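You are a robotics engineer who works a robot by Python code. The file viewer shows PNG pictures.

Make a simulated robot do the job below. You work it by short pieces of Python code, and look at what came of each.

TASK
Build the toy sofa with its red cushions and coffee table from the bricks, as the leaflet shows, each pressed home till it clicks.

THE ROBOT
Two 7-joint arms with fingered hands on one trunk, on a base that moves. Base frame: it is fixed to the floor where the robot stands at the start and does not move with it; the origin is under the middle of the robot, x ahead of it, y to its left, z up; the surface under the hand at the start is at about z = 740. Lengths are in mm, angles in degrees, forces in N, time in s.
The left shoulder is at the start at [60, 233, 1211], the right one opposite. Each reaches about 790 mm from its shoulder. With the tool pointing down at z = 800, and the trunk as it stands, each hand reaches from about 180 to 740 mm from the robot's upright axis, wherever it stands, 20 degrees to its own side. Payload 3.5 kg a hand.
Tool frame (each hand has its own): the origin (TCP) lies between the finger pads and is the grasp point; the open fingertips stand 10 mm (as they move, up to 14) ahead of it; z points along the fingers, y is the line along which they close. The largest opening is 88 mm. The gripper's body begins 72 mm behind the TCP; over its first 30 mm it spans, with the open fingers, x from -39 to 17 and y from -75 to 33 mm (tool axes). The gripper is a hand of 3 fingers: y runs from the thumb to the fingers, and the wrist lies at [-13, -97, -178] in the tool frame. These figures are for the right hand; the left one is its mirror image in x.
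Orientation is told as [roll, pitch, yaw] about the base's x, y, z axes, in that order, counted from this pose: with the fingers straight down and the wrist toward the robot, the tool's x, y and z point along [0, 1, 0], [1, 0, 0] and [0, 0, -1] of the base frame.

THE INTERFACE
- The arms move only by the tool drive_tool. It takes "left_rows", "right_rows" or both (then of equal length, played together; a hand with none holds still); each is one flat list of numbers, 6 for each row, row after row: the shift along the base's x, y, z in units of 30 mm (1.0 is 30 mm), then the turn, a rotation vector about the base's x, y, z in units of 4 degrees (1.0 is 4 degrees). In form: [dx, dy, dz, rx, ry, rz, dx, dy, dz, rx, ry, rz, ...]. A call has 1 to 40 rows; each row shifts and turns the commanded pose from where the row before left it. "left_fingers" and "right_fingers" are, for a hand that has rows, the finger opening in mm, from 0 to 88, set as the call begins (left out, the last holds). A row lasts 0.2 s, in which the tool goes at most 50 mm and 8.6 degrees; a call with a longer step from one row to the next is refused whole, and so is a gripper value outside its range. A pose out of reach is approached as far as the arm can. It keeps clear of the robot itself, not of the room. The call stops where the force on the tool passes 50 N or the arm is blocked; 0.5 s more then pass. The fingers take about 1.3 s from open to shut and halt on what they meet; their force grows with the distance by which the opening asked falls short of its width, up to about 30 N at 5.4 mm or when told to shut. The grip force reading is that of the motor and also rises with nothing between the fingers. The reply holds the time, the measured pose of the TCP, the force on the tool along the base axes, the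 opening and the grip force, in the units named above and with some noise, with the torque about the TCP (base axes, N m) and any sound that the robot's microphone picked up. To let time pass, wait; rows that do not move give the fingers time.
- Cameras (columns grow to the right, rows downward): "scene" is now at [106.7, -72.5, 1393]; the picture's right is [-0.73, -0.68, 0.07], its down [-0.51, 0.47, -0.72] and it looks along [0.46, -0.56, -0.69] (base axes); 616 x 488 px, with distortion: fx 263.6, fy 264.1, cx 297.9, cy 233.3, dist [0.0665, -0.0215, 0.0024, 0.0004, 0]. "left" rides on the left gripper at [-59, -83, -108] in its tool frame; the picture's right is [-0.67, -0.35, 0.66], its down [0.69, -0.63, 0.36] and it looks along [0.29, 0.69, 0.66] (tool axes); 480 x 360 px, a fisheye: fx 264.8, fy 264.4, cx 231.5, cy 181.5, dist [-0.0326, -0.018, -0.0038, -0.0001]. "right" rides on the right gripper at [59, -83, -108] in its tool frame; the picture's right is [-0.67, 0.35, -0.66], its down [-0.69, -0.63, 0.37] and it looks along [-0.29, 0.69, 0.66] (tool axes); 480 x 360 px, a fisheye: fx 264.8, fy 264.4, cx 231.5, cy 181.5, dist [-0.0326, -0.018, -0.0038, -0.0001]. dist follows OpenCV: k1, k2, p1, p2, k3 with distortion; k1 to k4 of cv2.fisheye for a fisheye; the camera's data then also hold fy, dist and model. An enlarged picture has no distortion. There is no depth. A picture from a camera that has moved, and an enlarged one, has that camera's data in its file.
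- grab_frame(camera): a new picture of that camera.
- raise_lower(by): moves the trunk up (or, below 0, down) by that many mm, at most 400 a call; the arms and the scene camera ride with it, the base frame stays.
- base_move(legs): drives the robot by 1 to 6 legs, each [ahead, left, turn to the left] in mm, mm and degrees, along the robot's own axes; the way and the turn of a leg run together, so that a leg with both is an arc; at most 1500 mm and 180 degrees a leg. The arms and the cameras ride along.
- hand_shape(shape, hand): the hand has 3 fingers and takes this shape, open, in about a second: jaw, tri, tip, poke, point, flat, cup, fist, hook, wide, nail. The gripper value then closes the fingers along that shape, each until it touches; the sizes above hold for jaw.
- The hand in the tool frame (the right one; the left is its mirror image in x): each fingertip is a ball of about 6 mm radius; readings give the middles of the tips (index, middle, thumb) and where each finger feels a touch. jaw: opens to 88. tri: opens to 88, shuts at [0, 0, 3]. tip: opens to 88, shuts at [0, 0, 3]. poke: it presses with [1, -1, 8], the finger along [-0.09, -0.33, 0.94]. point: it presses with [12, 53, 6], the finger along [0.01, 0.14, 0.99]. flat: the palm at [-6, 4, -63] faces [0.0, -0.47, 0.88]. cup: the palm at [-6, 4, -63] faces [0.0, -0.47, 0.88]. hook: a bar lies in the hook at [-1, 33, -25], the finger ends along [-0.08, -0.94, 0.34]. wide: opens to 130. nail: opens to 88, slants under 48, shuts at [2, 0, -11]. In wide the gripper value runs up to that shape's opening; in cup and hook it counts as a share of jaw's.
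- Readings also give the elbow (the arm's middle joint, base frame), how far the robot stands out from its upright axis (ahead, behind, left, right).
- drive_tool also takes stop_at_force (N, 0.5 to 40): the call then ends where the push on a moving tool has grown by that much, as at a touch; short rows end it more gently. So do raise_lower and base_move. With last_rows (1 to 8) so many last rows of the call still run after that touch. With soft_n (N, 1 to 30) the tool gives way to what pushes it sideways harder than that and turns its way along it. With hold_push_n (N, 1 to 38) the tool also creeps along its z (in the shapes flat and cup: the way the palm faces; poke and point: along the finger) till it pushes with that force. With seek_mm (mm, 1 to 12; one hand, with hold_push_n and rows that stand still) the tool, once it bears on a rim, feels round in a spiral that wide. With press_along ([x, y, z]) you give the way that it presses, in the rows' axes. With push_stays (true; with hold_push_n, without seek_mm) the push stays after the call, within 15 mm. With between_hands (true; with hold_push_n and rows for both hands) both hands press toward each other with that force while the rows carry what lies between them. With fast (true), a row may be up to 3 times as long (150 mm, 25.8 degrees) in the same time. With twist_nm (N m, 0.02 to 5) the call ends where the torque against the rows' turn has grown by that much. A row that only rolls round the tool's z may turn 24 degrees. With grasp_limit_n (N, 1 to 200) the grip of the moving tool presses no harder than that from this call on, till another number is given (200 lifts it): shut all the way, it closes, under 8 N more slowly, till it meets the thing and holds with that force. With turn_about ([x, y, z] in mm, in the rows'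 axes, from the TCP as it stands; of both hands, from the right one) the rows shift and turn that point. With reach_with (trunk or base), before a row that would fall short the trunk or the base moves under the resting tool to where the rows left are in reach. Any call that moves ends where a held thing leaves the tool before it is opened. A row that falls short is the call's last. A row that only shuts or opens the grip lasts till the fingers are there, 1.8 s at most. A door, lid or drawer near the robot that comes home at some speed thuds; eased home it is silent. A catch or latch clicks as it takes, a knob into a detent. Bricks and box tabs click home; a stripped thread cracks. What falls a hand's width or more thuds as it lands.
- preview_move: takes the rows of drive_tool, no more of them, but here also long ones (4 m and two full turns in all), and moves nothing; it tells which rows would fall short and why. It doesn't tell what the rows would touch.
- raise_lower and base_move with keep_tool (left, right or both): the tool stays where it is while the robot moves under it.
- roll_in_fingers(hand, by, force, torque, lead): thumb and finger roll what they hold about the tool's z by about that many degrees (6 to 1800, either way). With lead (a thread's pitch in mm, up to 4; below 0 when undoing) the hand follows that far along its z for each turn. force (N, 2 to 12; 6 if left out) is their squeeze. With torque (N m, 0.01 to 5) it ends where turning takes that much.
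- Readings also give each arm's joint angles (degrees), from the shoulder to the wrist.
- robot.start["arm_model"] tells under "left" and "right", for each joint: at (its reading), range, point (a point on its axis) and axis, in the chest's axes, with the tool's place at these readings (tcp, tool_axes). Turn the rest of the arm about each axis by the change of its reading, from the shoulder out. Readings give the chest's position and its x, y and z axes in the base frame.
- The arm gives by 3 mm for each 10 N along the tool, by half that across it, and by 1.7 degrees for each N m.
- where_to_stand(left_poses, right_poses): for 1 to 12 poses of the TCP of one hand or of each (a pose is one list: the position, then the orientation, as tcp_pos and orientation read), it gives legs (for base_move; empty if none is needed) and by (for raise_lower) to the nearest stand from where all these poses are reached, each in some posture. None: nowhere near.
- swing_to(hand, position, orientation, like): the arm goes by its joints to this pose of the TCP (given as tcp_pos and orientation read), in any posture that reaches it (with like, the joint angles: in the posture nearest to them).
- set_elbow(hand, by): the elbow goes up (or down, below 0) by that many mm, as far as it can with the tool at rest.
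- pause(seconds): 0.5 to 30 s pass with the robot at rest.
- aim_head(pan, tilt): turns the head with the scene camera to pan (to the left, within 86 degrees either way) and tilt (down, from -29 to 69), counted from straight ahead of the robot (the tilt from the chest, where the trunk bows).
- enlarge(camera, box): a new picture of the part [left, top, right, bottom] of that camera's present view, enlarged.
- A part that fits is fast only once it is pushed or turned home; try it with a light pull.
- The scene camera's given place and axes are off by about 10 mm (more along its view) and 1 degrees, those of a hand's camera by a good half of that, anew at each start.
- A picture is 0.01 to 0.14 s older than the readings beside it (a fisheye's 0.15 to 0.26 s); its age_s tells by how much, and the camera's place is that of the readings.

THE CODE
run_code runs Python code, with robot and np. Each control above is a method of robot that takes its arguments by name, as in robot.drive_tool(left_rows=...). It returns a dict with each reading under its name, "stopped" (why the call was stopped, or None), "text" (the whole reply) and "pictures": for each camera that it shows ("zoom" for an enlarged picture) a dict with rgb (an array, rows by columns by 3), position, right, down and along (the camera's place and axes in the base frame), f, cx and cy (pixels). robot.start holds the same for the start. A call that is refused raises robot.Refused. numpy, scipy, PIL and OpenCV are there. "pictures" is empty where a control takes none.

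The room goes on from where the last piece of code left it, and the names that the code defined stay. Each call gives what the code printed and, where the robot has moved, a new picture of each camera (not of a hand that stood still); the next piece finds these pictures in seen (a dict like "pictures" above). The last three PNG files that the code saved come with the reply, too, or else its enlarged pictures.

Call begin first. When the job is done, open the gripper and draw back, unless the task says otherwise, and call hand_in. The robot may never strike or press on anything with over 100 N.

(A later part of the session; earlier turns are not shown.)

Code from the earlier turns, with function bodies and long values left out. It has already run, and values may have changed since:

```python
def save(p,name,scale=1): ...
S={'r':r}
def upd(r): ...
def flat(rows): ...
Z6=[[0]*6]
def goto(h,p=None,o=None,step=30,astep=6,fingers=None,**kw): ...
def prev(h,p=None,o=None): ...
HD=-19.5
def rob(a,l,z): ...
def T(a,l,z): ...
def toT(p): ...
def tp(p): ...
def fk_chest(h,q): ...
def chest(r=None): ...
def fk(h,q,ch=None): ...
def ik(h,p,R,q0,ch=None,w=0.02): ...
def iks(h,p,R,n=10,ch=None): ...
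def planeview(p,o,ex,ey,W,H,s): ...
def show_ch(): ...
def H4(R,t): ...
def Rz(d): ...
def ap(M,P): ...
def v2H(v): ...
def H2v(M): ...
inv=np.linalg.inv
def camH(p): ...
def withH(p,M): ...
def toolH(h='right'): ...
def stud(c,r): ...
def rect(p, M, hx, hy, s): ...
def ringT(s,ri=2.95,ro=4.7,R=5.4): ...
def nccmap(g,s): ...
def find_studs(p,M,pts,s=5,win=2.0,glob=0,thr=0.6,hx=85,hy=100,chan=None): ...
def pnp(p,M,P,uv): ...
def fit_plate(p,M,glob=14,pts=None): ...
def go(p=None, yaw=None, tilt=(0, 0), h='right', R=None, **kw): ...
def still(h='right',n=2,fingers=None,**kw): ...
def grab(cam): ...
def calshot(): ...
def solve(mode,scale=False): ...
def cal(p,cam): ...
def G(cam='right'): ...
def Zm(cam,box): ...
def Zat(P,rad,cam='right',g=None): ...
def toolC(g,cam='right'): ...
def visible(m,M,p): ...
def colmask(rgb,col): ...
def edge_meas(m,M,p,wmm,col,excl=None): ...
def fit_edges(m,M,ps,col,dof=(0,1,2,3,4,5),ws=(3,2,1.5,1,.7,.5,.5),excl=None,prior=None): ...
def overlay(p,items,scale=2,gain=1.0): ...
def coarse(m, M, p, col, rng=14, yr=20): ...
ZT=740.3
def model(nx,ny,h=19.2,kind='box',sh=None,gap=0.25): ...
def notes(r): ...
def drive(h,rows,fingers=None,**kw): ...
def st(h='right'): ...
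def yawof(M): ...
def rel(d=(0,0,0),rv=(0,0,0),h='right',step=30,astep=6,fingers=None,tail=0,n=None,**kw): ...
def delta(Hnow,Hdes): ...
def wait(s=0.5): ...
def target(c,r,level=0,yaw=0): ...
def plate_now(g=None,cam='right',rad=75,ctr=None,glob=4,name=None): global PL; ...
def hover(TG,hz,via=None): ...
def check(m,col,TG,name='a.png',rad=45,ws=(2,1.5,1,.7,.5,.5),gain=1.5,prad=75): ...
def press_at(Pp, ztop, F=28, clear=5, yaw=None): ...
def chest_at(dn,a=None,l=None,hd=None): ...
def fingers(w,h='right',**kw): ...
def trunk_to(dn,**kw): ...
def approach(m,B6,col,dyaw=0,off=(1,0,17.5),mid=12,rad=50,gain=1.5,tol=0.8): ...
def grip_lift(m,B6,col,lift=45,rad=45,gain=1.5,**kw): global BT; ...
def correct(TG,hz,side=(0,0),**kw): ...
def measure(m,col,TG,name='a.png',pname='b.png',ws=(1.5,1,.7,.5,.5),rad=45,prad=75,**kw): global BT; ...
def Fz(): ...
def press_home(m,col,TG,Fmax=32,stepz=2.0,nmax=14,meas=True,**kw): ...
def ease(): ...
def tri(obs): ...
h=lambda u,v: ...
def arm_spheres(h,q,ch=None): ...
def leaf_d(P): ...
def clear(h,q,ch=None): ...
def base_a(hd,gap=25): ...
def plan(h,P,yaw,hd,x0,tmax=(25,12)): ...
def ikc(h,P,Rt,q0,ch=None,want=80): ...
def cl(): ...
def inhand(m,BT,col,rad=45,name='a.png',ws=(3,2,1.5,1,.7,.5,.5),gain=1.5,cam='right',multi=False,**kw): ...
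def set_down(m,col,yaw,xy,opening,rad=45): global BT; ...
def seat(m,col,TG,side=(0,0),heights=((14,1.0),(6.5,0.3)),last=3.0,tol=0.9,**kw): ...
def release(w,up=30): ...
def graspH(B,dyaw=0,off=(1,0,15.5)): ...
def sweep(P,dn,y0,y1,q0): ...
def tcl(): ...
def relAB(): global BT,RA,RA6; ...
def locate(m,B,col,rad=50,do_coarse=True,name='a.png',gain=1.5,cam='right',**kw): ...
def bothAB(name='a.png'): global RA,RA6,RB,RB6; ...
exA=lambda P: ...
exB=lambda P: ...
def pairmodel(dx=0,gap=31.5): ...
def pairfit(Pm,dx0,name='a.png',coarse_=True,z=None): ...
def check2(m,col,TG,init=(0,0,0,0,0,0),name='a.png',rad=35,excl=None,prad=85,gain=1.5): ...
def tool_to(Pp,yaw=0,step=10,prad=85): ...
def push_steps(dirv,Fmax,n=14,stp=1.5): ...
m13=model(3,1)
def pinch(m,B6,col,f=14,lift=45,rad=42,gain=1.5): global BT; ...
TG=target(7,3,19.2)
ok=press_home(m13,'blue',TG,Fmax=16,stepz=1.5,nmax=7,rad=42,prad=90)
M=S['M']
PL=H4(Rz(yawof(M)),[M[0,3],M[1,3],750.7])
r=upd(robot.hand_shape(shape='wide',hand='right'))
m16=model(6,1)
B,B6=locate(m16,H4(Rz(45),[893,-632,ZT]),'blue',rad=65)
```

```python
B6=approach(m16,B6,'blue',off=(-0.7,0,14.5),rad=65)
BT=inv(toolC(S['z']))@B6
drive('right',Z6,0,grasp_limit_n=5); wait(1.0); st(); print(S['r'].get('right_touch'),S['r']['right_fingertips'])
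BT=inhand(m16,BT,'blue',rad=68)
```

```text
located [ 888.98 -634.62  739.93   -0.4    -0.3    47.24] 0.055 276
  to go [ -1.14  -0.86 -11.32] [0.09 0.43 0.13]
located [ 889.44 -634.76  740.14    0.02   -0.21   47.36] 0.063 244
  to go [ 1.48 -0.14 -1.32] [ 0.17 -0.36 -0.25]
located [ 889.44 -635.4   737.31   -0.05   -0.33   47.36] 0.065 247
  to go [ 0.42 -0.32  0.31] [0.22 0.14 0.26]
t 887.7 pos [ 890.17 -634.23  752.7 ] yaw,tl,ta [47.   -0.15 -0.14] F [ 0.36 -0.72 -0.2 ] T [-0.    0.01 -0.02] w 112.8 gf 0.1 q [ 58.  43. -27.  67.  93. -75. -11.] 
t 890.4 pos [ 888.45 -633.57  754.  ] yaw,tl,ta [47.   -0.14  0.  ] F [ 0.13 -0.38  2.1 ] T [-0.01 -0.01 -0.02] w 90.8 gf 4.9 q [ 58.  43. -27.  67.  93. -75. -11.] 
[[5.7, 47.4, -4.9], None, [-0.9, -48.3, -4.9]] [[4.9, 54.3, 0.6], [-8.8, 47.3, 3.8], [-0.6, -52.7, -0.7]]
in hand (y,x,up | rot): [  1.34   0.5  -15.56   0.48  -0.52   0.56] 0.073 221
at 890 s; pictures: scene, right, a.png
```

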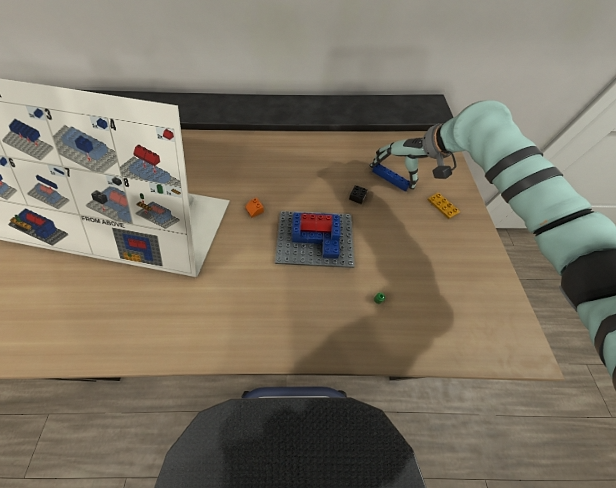

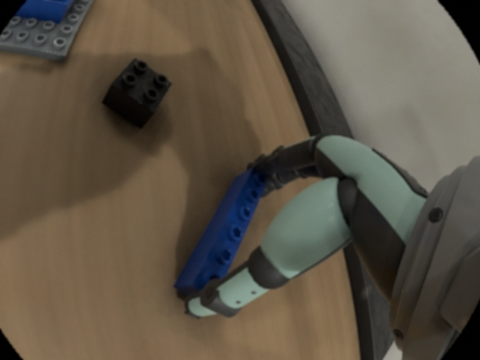

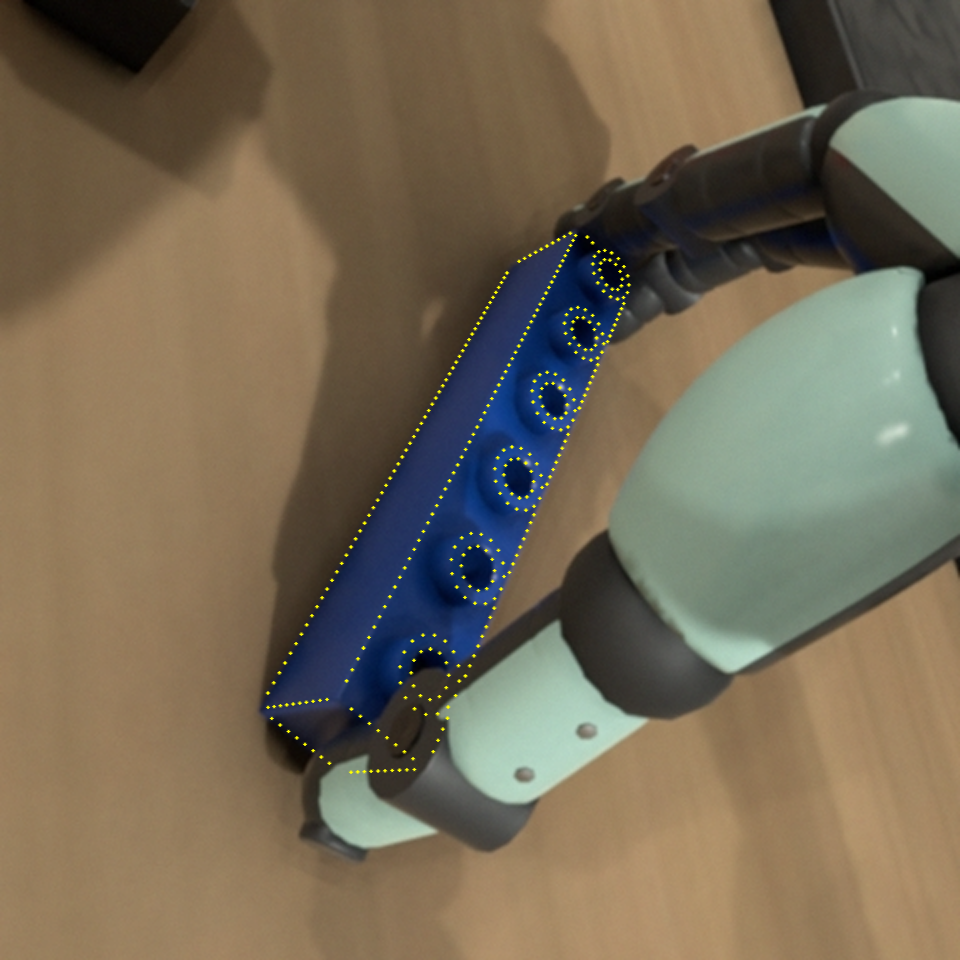

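```python
drive('right',Z6,0,grasp_limit_n=9); wait(1.0); st(); print(S['r'].get('right_touch'),S['r']['right_fingertips'])
BT=inhand(m16,BT,'blue',rad=68,name='b.png')
rel([0,0,8],step=3); wait(); st(); print(S['r'].get('right_touch'),S['r']['right_fingertips'])
BT=inhand(m16,BT,'blue',rad=68)
```

```text
t 892.0 pos [ 888.2  -633.76  754.1 ] yaw,tl,ta [47.2  -0.15 -0.14] F [-1.25 -0.97  2.8 ] T [0.01 0.   0.03] w 90.4 gf 9.0 q [ 58.  43. -27.  67.  93. -75. -11.] 
[[5.7, 48.0, -5.1], [-5.8, 47.6, 9.6], [-0.5, -47.4, -4.9]] [[4.8, 53.3, 1.1], [-9.0, 46.0, 3.9], [-0.1, -52.6, -0.1]]
in hand (y,x,up | rot): [  1.26   0.59 -15.29   0.28  -0.38   0.41] 0.08 215
t 893.4 pos [ 890.   -633.45  760.4 ] yaw,tl,ta [47.2  -0.08 -0.21] F [-0.85 -0.3   0.2 ] T [0.02 0.01 0.  ] w 90.8 gf 9.0 q [ 58.  43. -27.  68.  93. -76. -10.] 
[[5.5, 48.5, -4.0], [-5.8, 45.5, 0.0], [0.0, -48.6, -3.7]] [[5.7, 52.4, 0.9], [-8.1, 44.0, 4.1], [-0.1, -51.5, 0.0]]
in hand (y,x,up | rot): [  2.01   0.51 -15.74   0.64  -0.34   1.32] 0.067 211
at 893 s; pictures: scene, right, b.png, a.png
```

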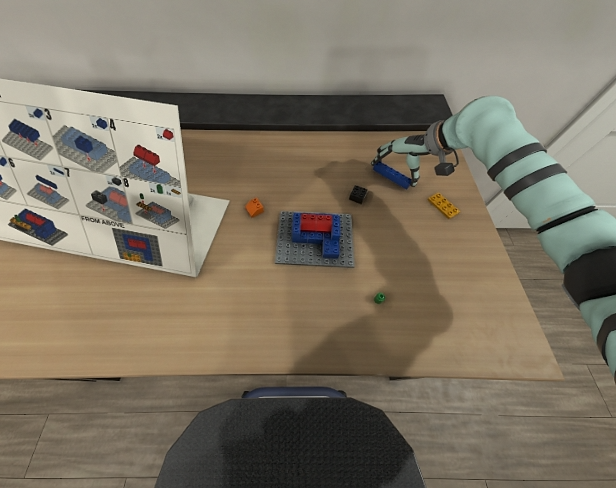

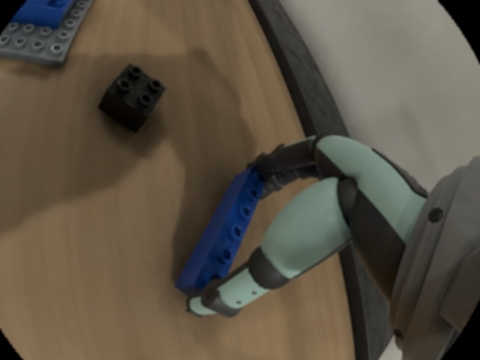

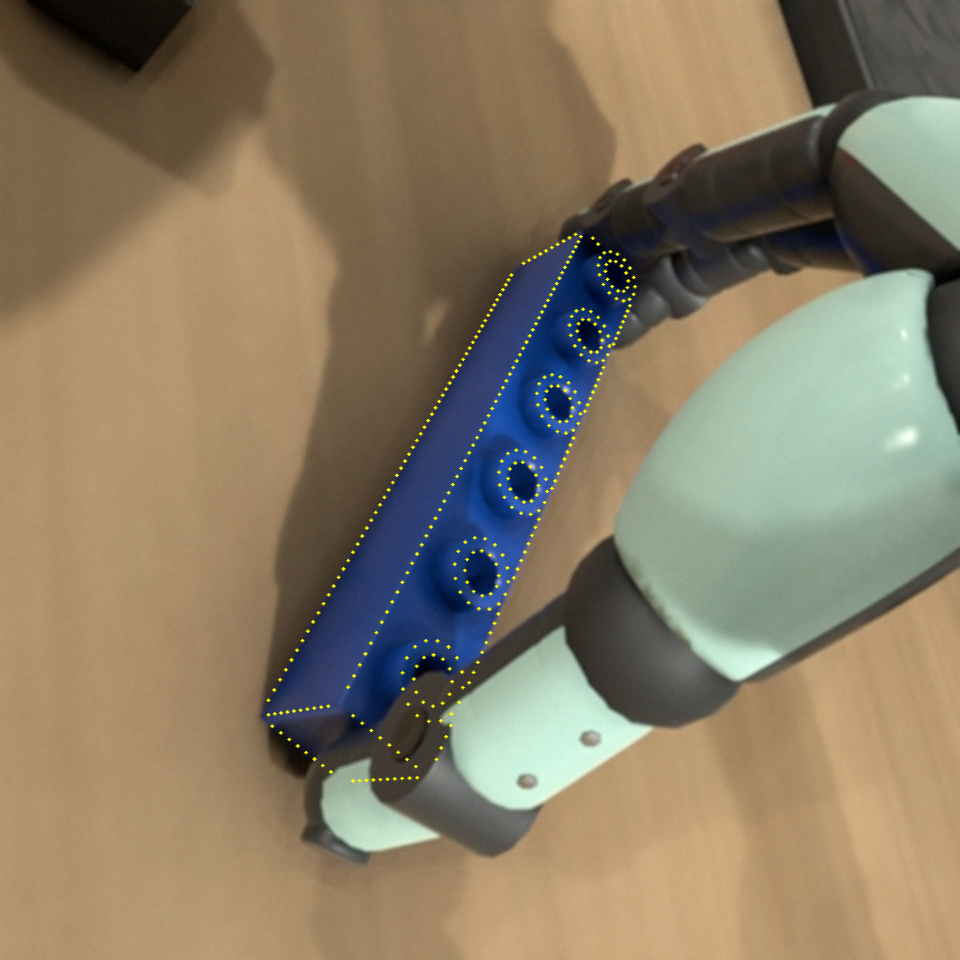

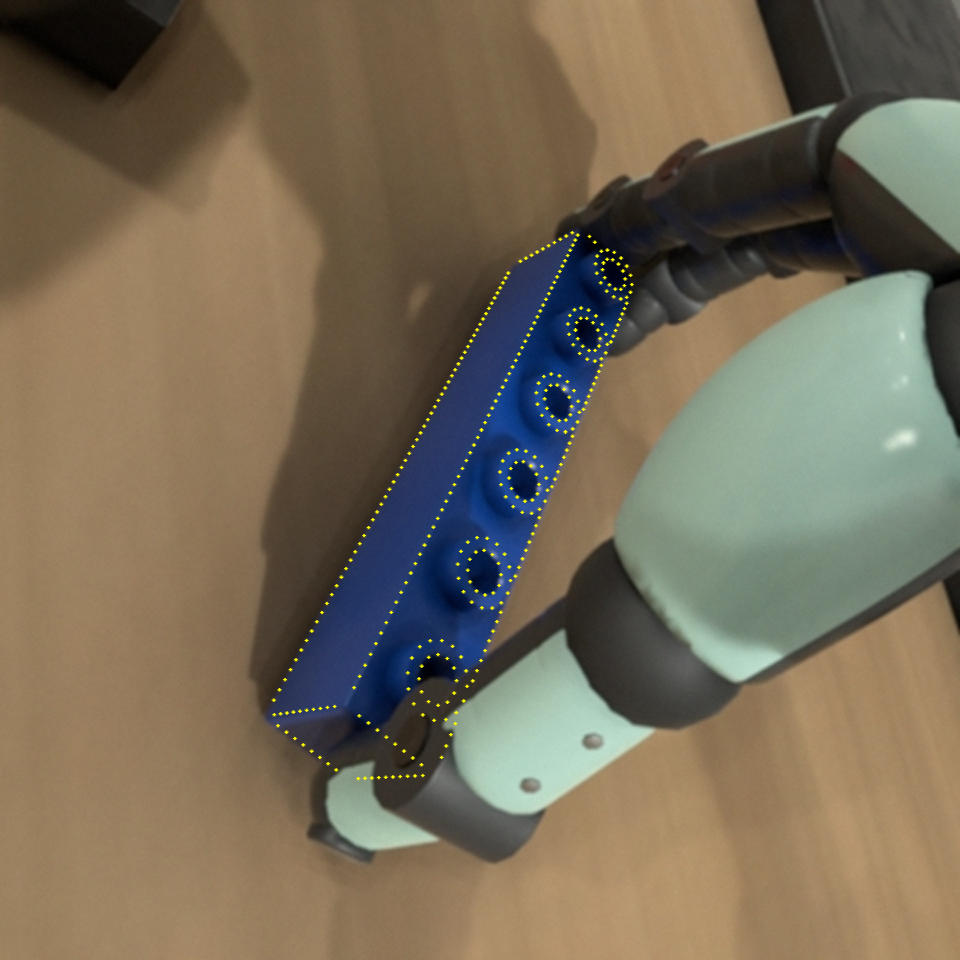

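```python
wait(4); st(); print(S['r'].get('right_touch'),S['r']['right_fingertips'])
BT=inhand(m16,BT,'blue',rad=68,ws=(1.5,1,.7,.5,.5))
rel([0,0,20],step=8); wait(3); st(); print(S['r'].get('right_touch'),S['r']['right_fingertips'])
BT=inhand(m16,BT,'blue',rad=68,ws=(1.5,1,.7,.5,.5))
TG=target(4.5,1,19.2,yaw=90)
Hd=PL@TG@inv(BT); print(Hd[:3,3]); print(prev('right',T(*Hd[:3,3]),[0,0,HD+86]))
```

```text
t 897.4 pos [ 890.   -633.45  760.3 ] yaw,tl,ta [47.2  -0.08 -0.21] F [ 0.11 -0.92  0.4 ] T [-0.02  0.03  0.03] w 89.1 gf 8.9 q [ 58.  43. -27.  68.  93. -76. -10.] 
[[4.7, 47.4, -3.9], [-6.6, 45.8, -0.4], [-0.6, -48.2, -4.0]] [[5.7, 52.4, 0.9], [-8.1, 44.0, 4.1], [0.6, -52.9, -0.3]]
in hand (y,x,up | rot): [  0.89   0.59 -15.91   0.95  -0.65   0.68] 0.08 213
t 901.4 pos [ 891.4 -635.6  780.9] yaw,tl,ta [47.2  -0.08 -0.21] F [-0.6   0.21 -0.5 ] T [-0.02  0.   -0.03] w 89.1 gf 9.1 q [ 59.  45. -27.  70.  95. -78.  -8.] 
[[4.6, 47.1, -4.1], [-6.1, 46.2, 0.0], [0.2, -47.7, -4.3]] [[5.7, 52.4, 0.9], [-8.1, 44.0, 4.1], [0.6, -52.9, -0.3]]
in hand (y,x,up | rot): [  1.63   0.11 -16.69   0.74  -0.94   0.83] 0.061 209
[ 763.   -446.46  782.21]
every row is in reach
right fingertips at the last pose, as now bent (base frame): [[586.0, -624.0, 782.0], [596.0, -637.0, 778.0], [549.0, -722.0, 782.0]]
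at 901 s; pictures: scene, right, a.png
```

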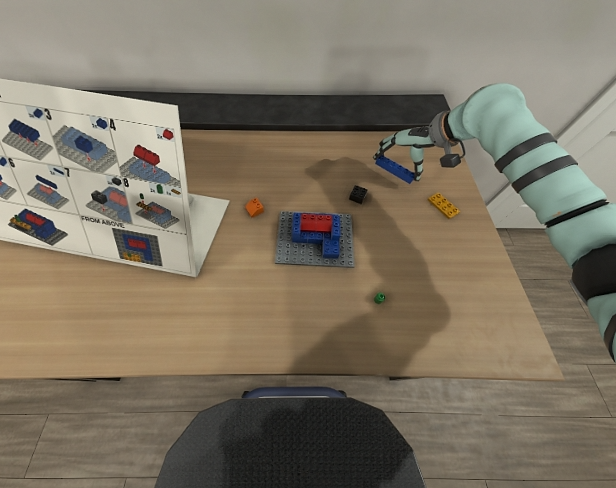

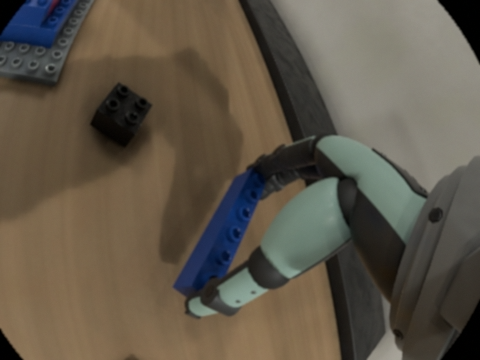

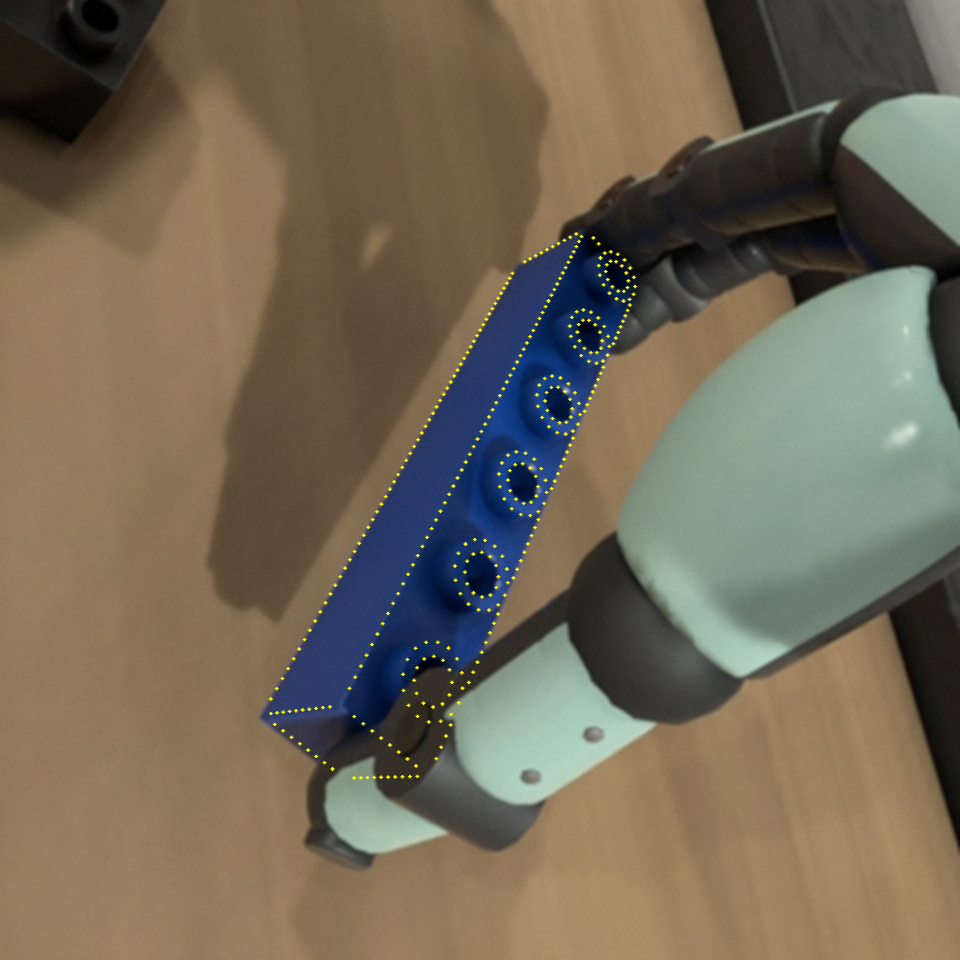

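```python
rel([0,0,35],step=10)
go([830,-520,820],80,step=20,astep=4); st(); cl(); tcl()
trunk_to(190,keep_tool='right'); st()
Hd=PL@TG@H4(np.eye(3),[3,0,36])@inv(BT); go(Hd[:3,3],R=Hd[:3,:3],step=15,astep=3); wait(); st(); cl(); tcl()
E=measure(m16,'blue',TG,rad=68,prad=90); print(S['r'].get('right_touch'))
```

```text
t 904.7 pos [ 828.2  -519.75  818.5 ] yaw,tl,ta [80.2   0.23 -0.16] F [0.79 0.17 0.2 ] T [-0.01 -0.    0.01] w 90.0 gf 8.7 q [ 65.  40. -32.  78. 112. -94. -16.] 
   clearance 260 21 elbow [ 577.68 -756.56  940.2 ] z 818.5 [ 65.  40. -32.  78. 112. -94. -16.] [-150.0, 305.0]
   table clearance 142 6
[-190.0, 265.0] [  27.39    3.55 1109.9 ] 10.771926738598511 [650.0, 259.0, 518.0, 417.0] [ 589.11  -13.53 1032.7 ] [ 828.34 -518.64  818.5 ]
t 906.1 pos [ 828.34 -518.64  818.5 ] yaw,tl,ta [80.1   0.31 -0.05] F [-0.5  -0.07  0.2 ] T [ 0.03 -0.03  0.04] w 89.6 gf 9.0 q [ 61.  34. -32.  68. 107. -91. -26.] 
t 908.4 pos [ 765.36 -443.24  819.4 ] yaw,tl,ta [86.1  -0.34 -0.83] F [-0.73 -0.05 -0.2 ] T [-0.    0.01  0.  ] w 90.2 gf 8.9 q [ 58.  31. -37.  84. 102. -90. -14.] 
   clearance 173 21 elbow [ 552.71 -726.79  949.9 ] z 819.4 [ 58.  31. -37.  84. 102. -90. -14.] [-190.0, 265.0]
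   table clearance 152 6
in hand (y,x,up | rot): [  0.52   1.08 -16.09   0.01   0.49   1.  ] 0.093 229
plate [ 723.29 -442.57  750.9    -0.17    0.1    -3.  ] 0.29 28
ERR (plate axes) [-0.44  0.24 37.81 -1.13 -0.52  0.1 ]
[[6.7, 46.7, -2.5], None, [0.1, -47.2, -4.0]]
at 908 s; pictures: scene, right, left, a.png, b.png
```

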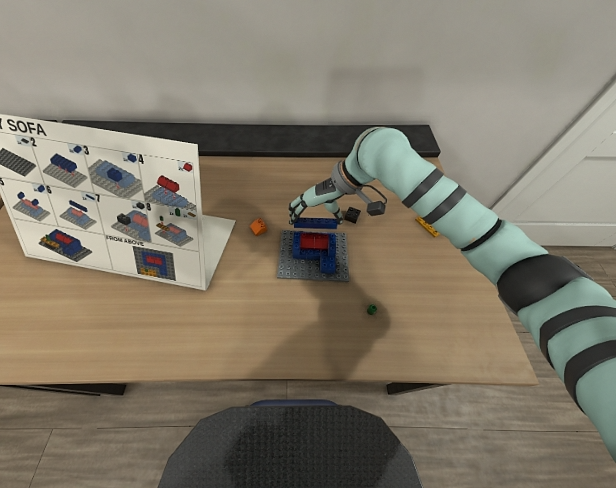

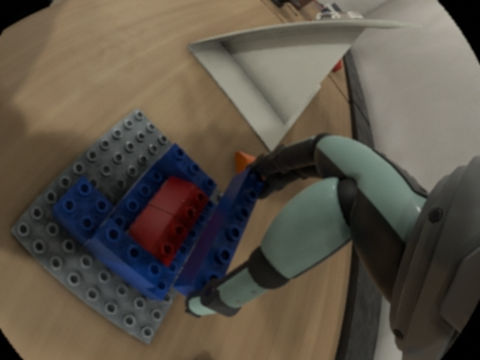

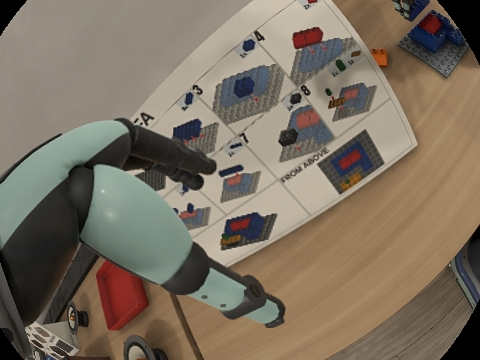

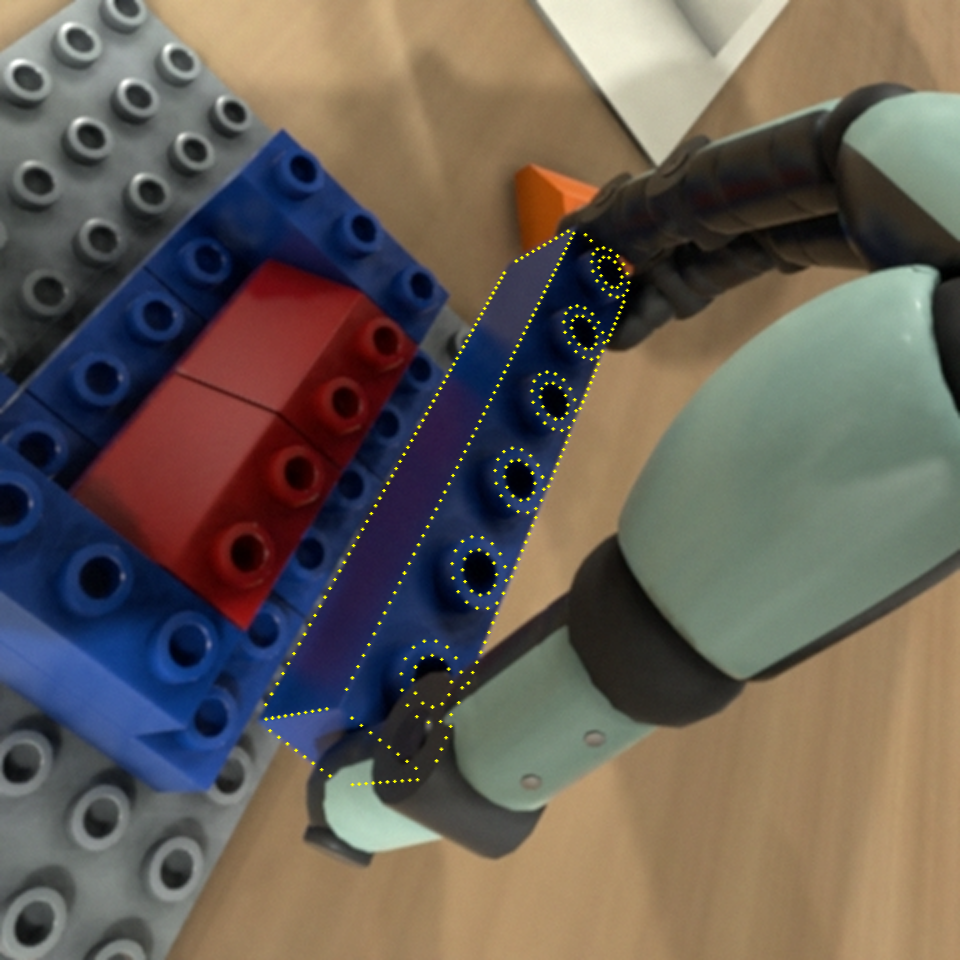

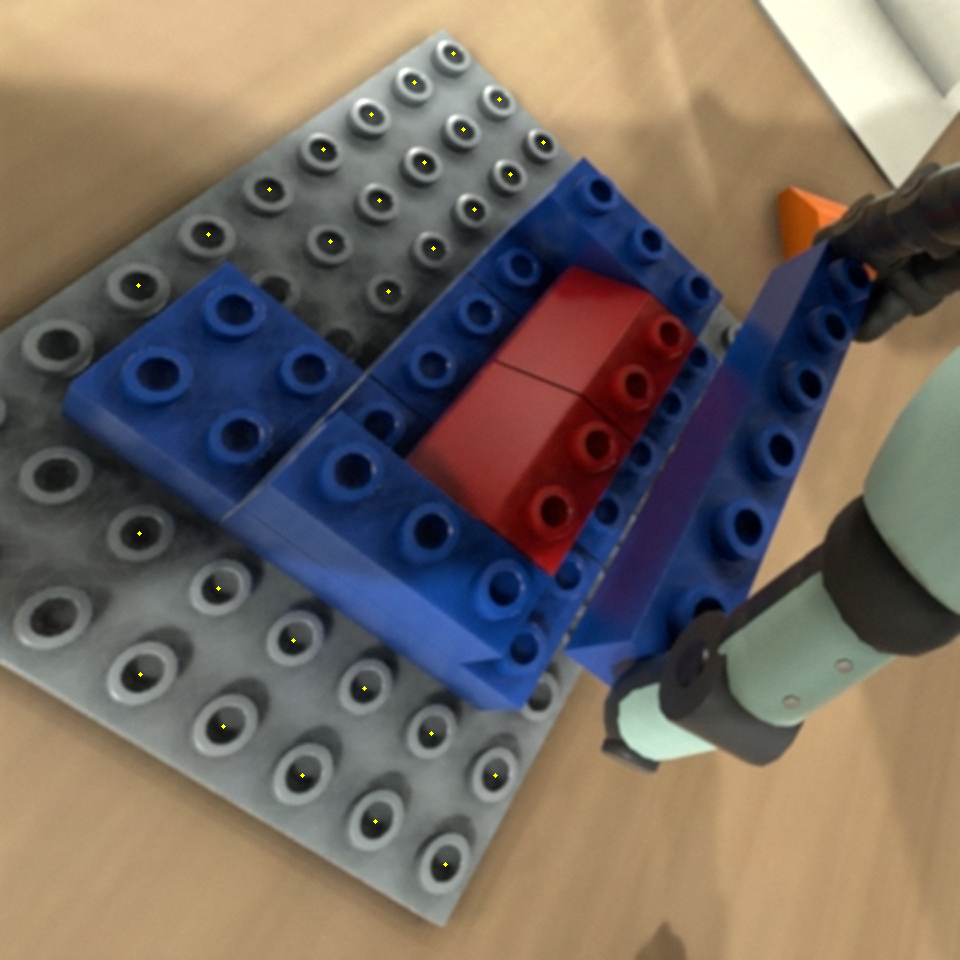

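```python
for hz,s in ((25,2.2),(16,1.6)):
    correct(TG,hz,side=(s,0)); wait(); measure(m16,'blue',TG,rad=68,prad=90,pname=None); st(); print(S['r'].get('right_touch'))
    if abs(Fz())>3: break
zs=Zat(ap(PL@TG,[0,0,15]),70,'scene'); save(np.clip(zs['rgb']*1.5,0,255).astype(np.uint8),'c.png')
```

```text
corr [  2.73  -0.74 -12.83] [ 1.16  0.46 -0.1 ]
in hand (y,x,up | rot): [ -0.11   1.89 -16.27   1.1    0.15   0.61] 0.09 227
plate [ 724.   -442.65  751.51   -0.1    -0.02   -3.14] 0.28 26
ERR (plate axes) [ 1.75 -0.79 24.75  0.15  0.79 -0.25]
t 909.8 pos [ 767.88 -444.37  806.  ] yaw,tl,ta [86.1  -0.21  0.19] F [-0.34 -0.23 -0.2 ] T [0.02 0.03 0.03] w 89.7 gf 9.4 q [ 57.  30. -37.  82. 102. -88. -18.] 
[[5.9, 46.8, -2.9], None, [0.5, -49.6, -3.7]]
  corr [-0.32  0.84 -8.73] [-0.2  -0.78  0.25]
in hand (y,x,up | rot): [  0.1    1.68 -16.53   0.98   0.1    0.67] 0.096 191
plate [ 722.32 -442.74  750.22   -0.14   -0.03   -3.07] 0.29 25
ERR (plate axes) [ 1.41  0.31 15.96  0.18 -0.18  0.2 ]
t 911.2 pos [ 766.97 -443.31  798.2 ] yaw,tl,ta [86.5  -1.11  0.13] F [-0.04 -1.08  1.2 ] T [-0.03  0.02 -0.02] w 89.7 gf 9.2 q [ 56.  30. -37.  82. 100. -87. -19.] 
[[5.5, 47.0, -2.8], None, [0.4, -49.7, -3.7]]
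at 911 s; pictures: scene, right, a.png, c.png
```

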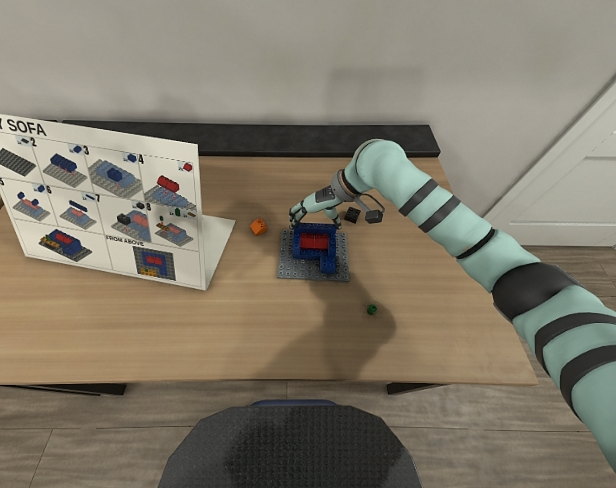

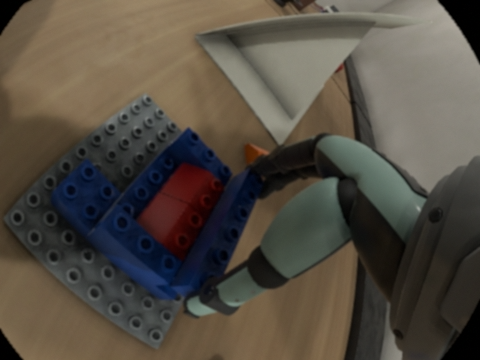

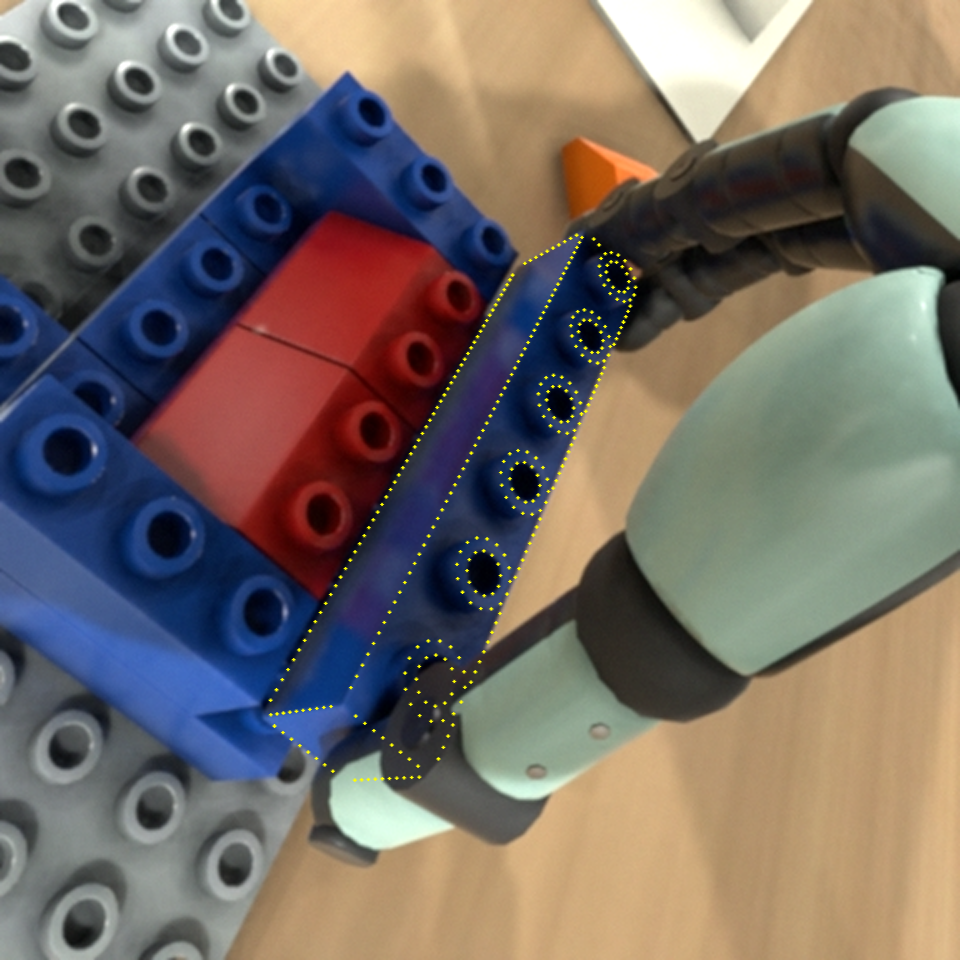

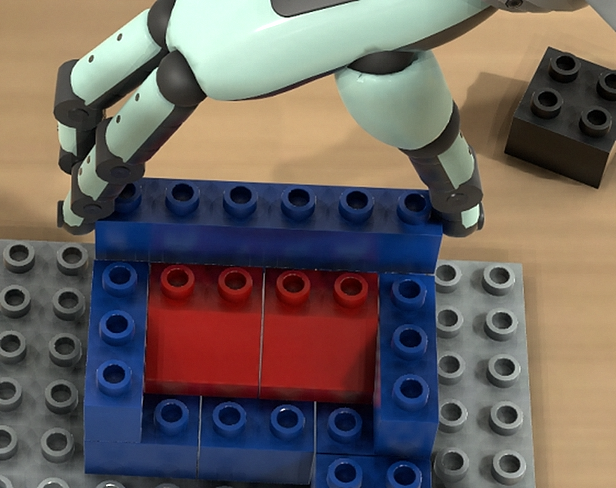

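```python
ex6=lambda P:(P[:,2]<17)&(P[:,1]>7)&(P[:,0]>-47)
for hz,s in ((7,0.6),(3.8,0.1)):
    correct(TG,hz,side=(s,0)); wait(); measure(m16,'blue',TG,rad=68,prad=90,pname=None,excl=ex6); st(); print(S['r'].get('right_touch'))
    if abs(Fz())>3: break
zs=Zat(ap(PL@TG,[0,0,15]),70,'scene'); save(np.clip(zs['rgb']*1.5,0,255).astype(np.uint8),'c.png')
```

```text
corr [-0.77 -0.24 -8.97] [-0.17  0.19 -0.2 ]
in hand (y,x,up | rot): [ -0.14   1.94 -16.27   1.01   0.51   0.5 ] 0.103 160
plate [ 723.41 -442.24  749.96   -0.16   -0.03   -3.03] 0.28 27
ERR (plate axes) [ 0.46 -0.95  7.32 -0.23 -0.11  0.02]
t 912.6 pos [ 765.89 -444.43  789.4 ] yaw,tl,ta [86.5  -1.11  0.13] F [ 0.07 -0.5  -0.6 ] T [ 0.01 -0.02 -0.04] w 88.5 gf 8.4 q [ 55.  30. -37.  82. 100. -86. -20.] 
[[6.3, 46.9, -1.8], None, [0.0, -49.0, -3.3]]
  corr [-0.28  0.89 -3.52] [ 0.23  0.1  -0.02]
in hand (y,x,up | rot): [ -0.76   1.71 -16.8    0.89   0.99   0.91] 0.069 188
plate [ 723.77 -442.56  750.85   -0.16    0.02   -3.18] 0.28 26
ERR (plate axes) [-0.05  0.06  3.97 -0.69  0.3   0.41]
t 913.8 pos [ 765.49 -442.13  785.2 ] yaw,tl,ta [86.5  -0.51  0.17] F [-0.54  0.34  3.  ] T [ 0.05 -0.   -0.05] w 88.1 gf 9.5 q [ 56.  29. -37.  81. 100. -86. -20.] 
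[[6.3, 47.5, -2.2], [-5.3, 45.4, 1.3], [-0.1, -49.3, -2.9]]
at 914 s; pictures: scene, right, a.png, c.png
```

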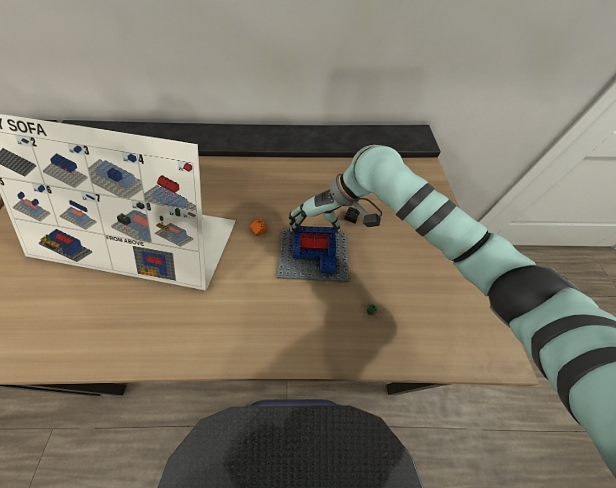

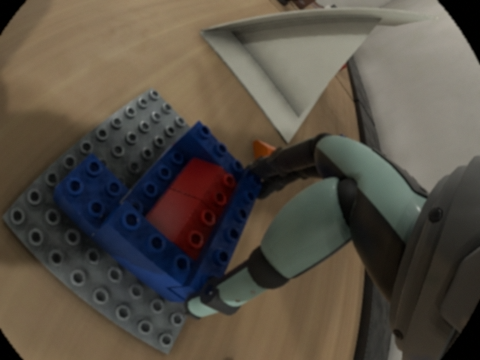

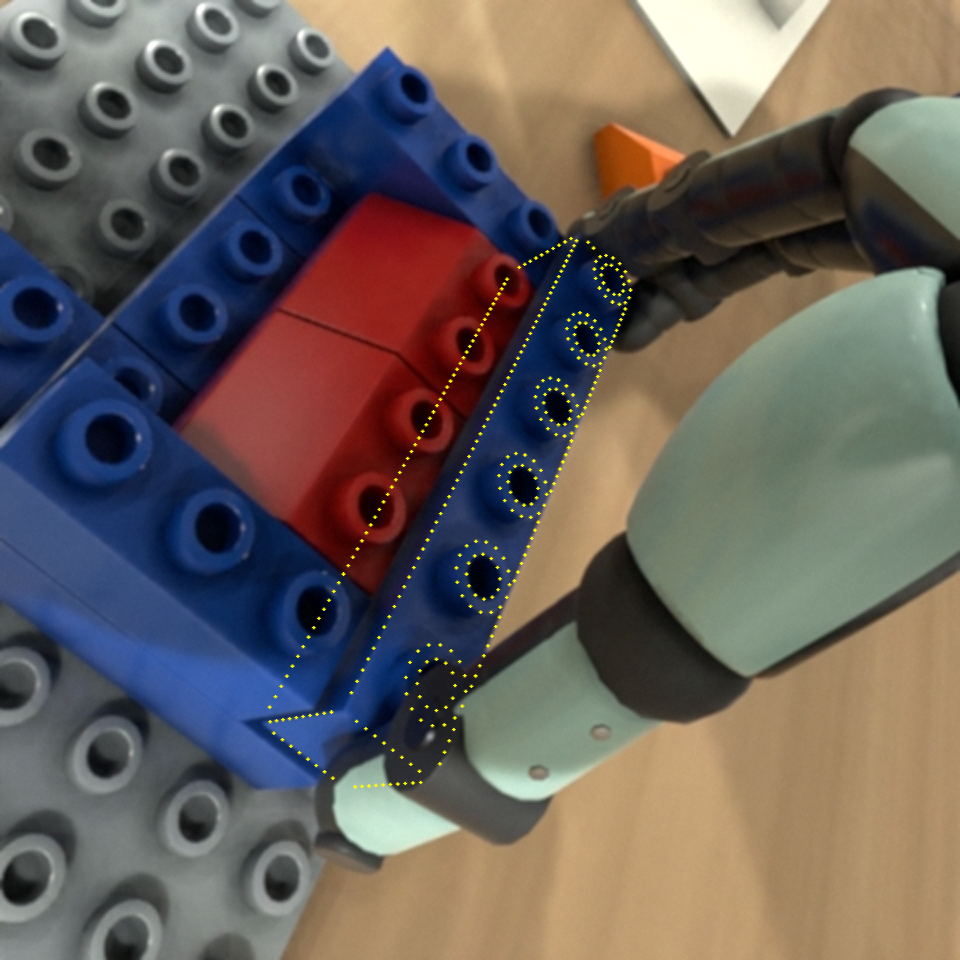

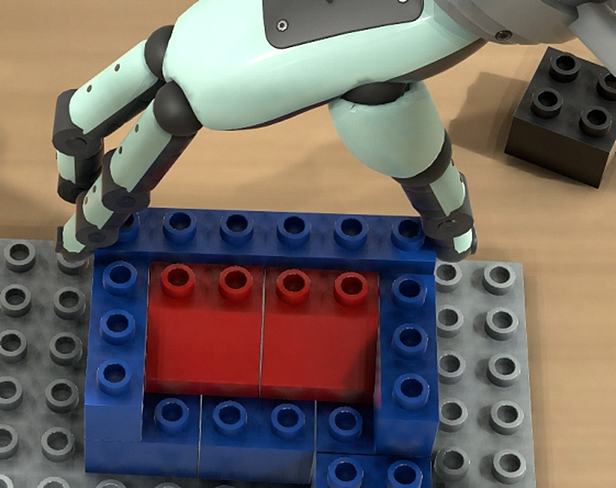

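```python
rel([0,0,-1.5],tail=3); st()
drive('right',Z6,0,grasp_limit_n=14); wait(0.5); st()
ok=press_home(m16,'blue',TG,Fmax=22,stepz=1.5,nmax=7,rad=68,prad=90,excl=ex6); print(ok,S['r'].get('right_touch'))
E=measure(m16,'blue',TG,rad=68,prad=90,pname=None,excl=ex6)
zs=Zat(ap(PL@TG,[0,0,15]),70,'scene'); save(np.clip(zs['rgb']*1.5,0,255).astype(np.uint8),'c.png')
```

```text
t 914.9 pos [ 764.24 -442.47  784.7 ] yaw,tl,ta [86.4  -0.52  0.27] F [0.28 0.42 5.4 ] T [ 0.1   0.02 -0.04] w 88.2 gf 9.0 q [ 55.  29. -37.  81. 100. -86. -21.] 
t 915.8 pos [ 765.15 -444.16  787.2 ] yaw,tl,ta [86.1  -0.73  0.35] F [-0.28 -0.42  4.8 ] T [ 0.    0.02 -0.08] w 80.1 gf 14.1 q [ 55.  29. -37.  81. 100. -86. -20.] 
t 916.7 pos [ 765.15 -444.16  787.  ] yaw,tl,ta [86.2  -0.52  0.27] F [-0.73 -1.53  8.2 ] T [-0.03  0.01 -0.03] w 80.6 gf 13.6 q [ 55.  29. -37.  81. 100. -86. -21.] 
in hand (y,x,up | rot): [ -1.98   3.36 -15.28   2.17   1.76   0.27] 0.056 181
plate [ 723.47 -442.05  750.37   -0.13    0.13   -3.01] 0.28 25
ERR (plate axes) [-1.85 -1.85  4.95 -1.34  1.55 -0.51]
t 917.7 pos [ 766.5  -441.99  784.7 ] yaw,tl,ta [86.2  -0.52  0.27] F [-0.34 -0.23 11.6 ] T [-0.01  0.03 -0.02] w 85.6 gf 14.0 q [ 55.  29. -37.  80. 100. -86. -21.] 
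in hand (y,x,up | rot): [ -2.08   3.31 -15.08   2.41   1.79   0.29] 0.071 185
plate [ 723.32 -442.25  749.86   -0.14   -0.01   -3.04] 0.27 26
ERR (plate axes) [-1.79 -1.79  4.72 -1.29  1.77 -0.51]
t 918.6 pos [ 766.47 -441.89  784.3 ] yaw,tl,ta [86.3  -0.62  0.36] F [ 0.68 -1.03 14.1 ] T [-0.01  0.04  0.  ] w 86.3 gf 14.3 q [ 55.  29. -37.  80. 100. -86. -21.] 
in hand (y,x,up | rot): [ -0.96   1.87 -16.3    1.92   0.71   0.83] 0.068 178
plate [ 723.28 -442.99  750.14   -0.07   -0.05   -3.07] 0.3 25
ERR (plate axes) [-0.35  0.16  2.85 -0.2   1.29  0.07]
t 919.5 pos [ 764.93 -442.65  784.2 ] yaw,tl,ta [86.2  -0.72  0.35] F [-0.7  -1.31 15.9 ] T [-0.05  0.05 -0.01] w 86.4 gf 13.6 q [ 55.  29. -37.  80.  99. -86. -21.] 
in hand (y,x,up | rot): [ -0.98   1.1  -16.09   0.38   0.79   0.67] 0.075 182
plate [ 723.15 -441.81  751.18   -0.01   -0.04   -2.93] 0.29 25
ERR (plate axes) [-0.47  0.17  2.53 -0.33 -0.31 -0.12]
t 920.4 pos [ 764.91 -442.87  781.7 ] yaw,tl,ta [86.2  -0.72  0.35] F [ 0.74 -0.9  14.9 ] T [-0.06  0.05 -0.03] w 86.4 gf 14.5 q [ 55.  29. -37.  80.  99. -86. -21.] 
in hand (y,x,up | rot): [ -1.84   2.19 -15.61   2.91   1.32   0.47] 0.088 163
plate [ 723.38 -441.52  751.27   -0.04    0.1    -3.05] 0.28 25
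ERR (plate axes) [-0.91 -0.68  1.02 -0.83  2.2  -0.28]
t 921.3 pos [ 764.78 -442.81  781.4 ] yaw,tl,ta [86.2  -0.72  0.35] F [ 0.17 -2.27 15.2 ] T [-0.    0.04 -0.02] w 86.4 gf 14.3 q [ 55.  29. -37.  80.  99. -86. -22.] 
in hand (y,x,up | rot): [ -1.75   2.17 -15.45   2.52   1.04   0.66] 0.087 166
plate [ 723.28 -441.53  751.24   -0.04    0.07   -3.03] 0.29 25
ERR (plate axes) [-0.91 -0.58  0.81 -0.48  1.83 -0.11]
   >> heard: click
t 922.2 pos [ 765.55 -443.18  781.4 ] yaw,tl,ta [86.1  -0.73  0.45] F [-1.07 -3.56 19.5 ] T [-0.1   0.07 -0.05] w 80.8 gf 13.8 q [ 55.  29. -37.  80.  99. -86. -22.] 
in hand (y,x,up | rot): [ -4.06   4.03 -12.32   1.8    2.57  -0.57] 0.072 178
plate [ 723.43 -443.33  752.39   -0.11    0.06   -3.11] 0.29 25
ERR (plate axes) [-2.86 -3.47  3.37 -2.04  1.07 -1.38]
True [[6.2, 46.9, -2.8], [-6.0, 44.5, 1.3], [-0.4, -48.6, -4.9]]
in hand (y,x,up | rot): [ -4.43   4.28 -12.03   2.19   2.84  -0.77] 0.079 170
plate [ 723.43 -443.33  752.39   -0.12    0.06   -3.11] 0.28 25
ERR (plate axes) [-3.13 -3.85  3.66 -2.31  1.45 -1.56]
at 922 s; pictures: scene, right, a.png, c.png
```

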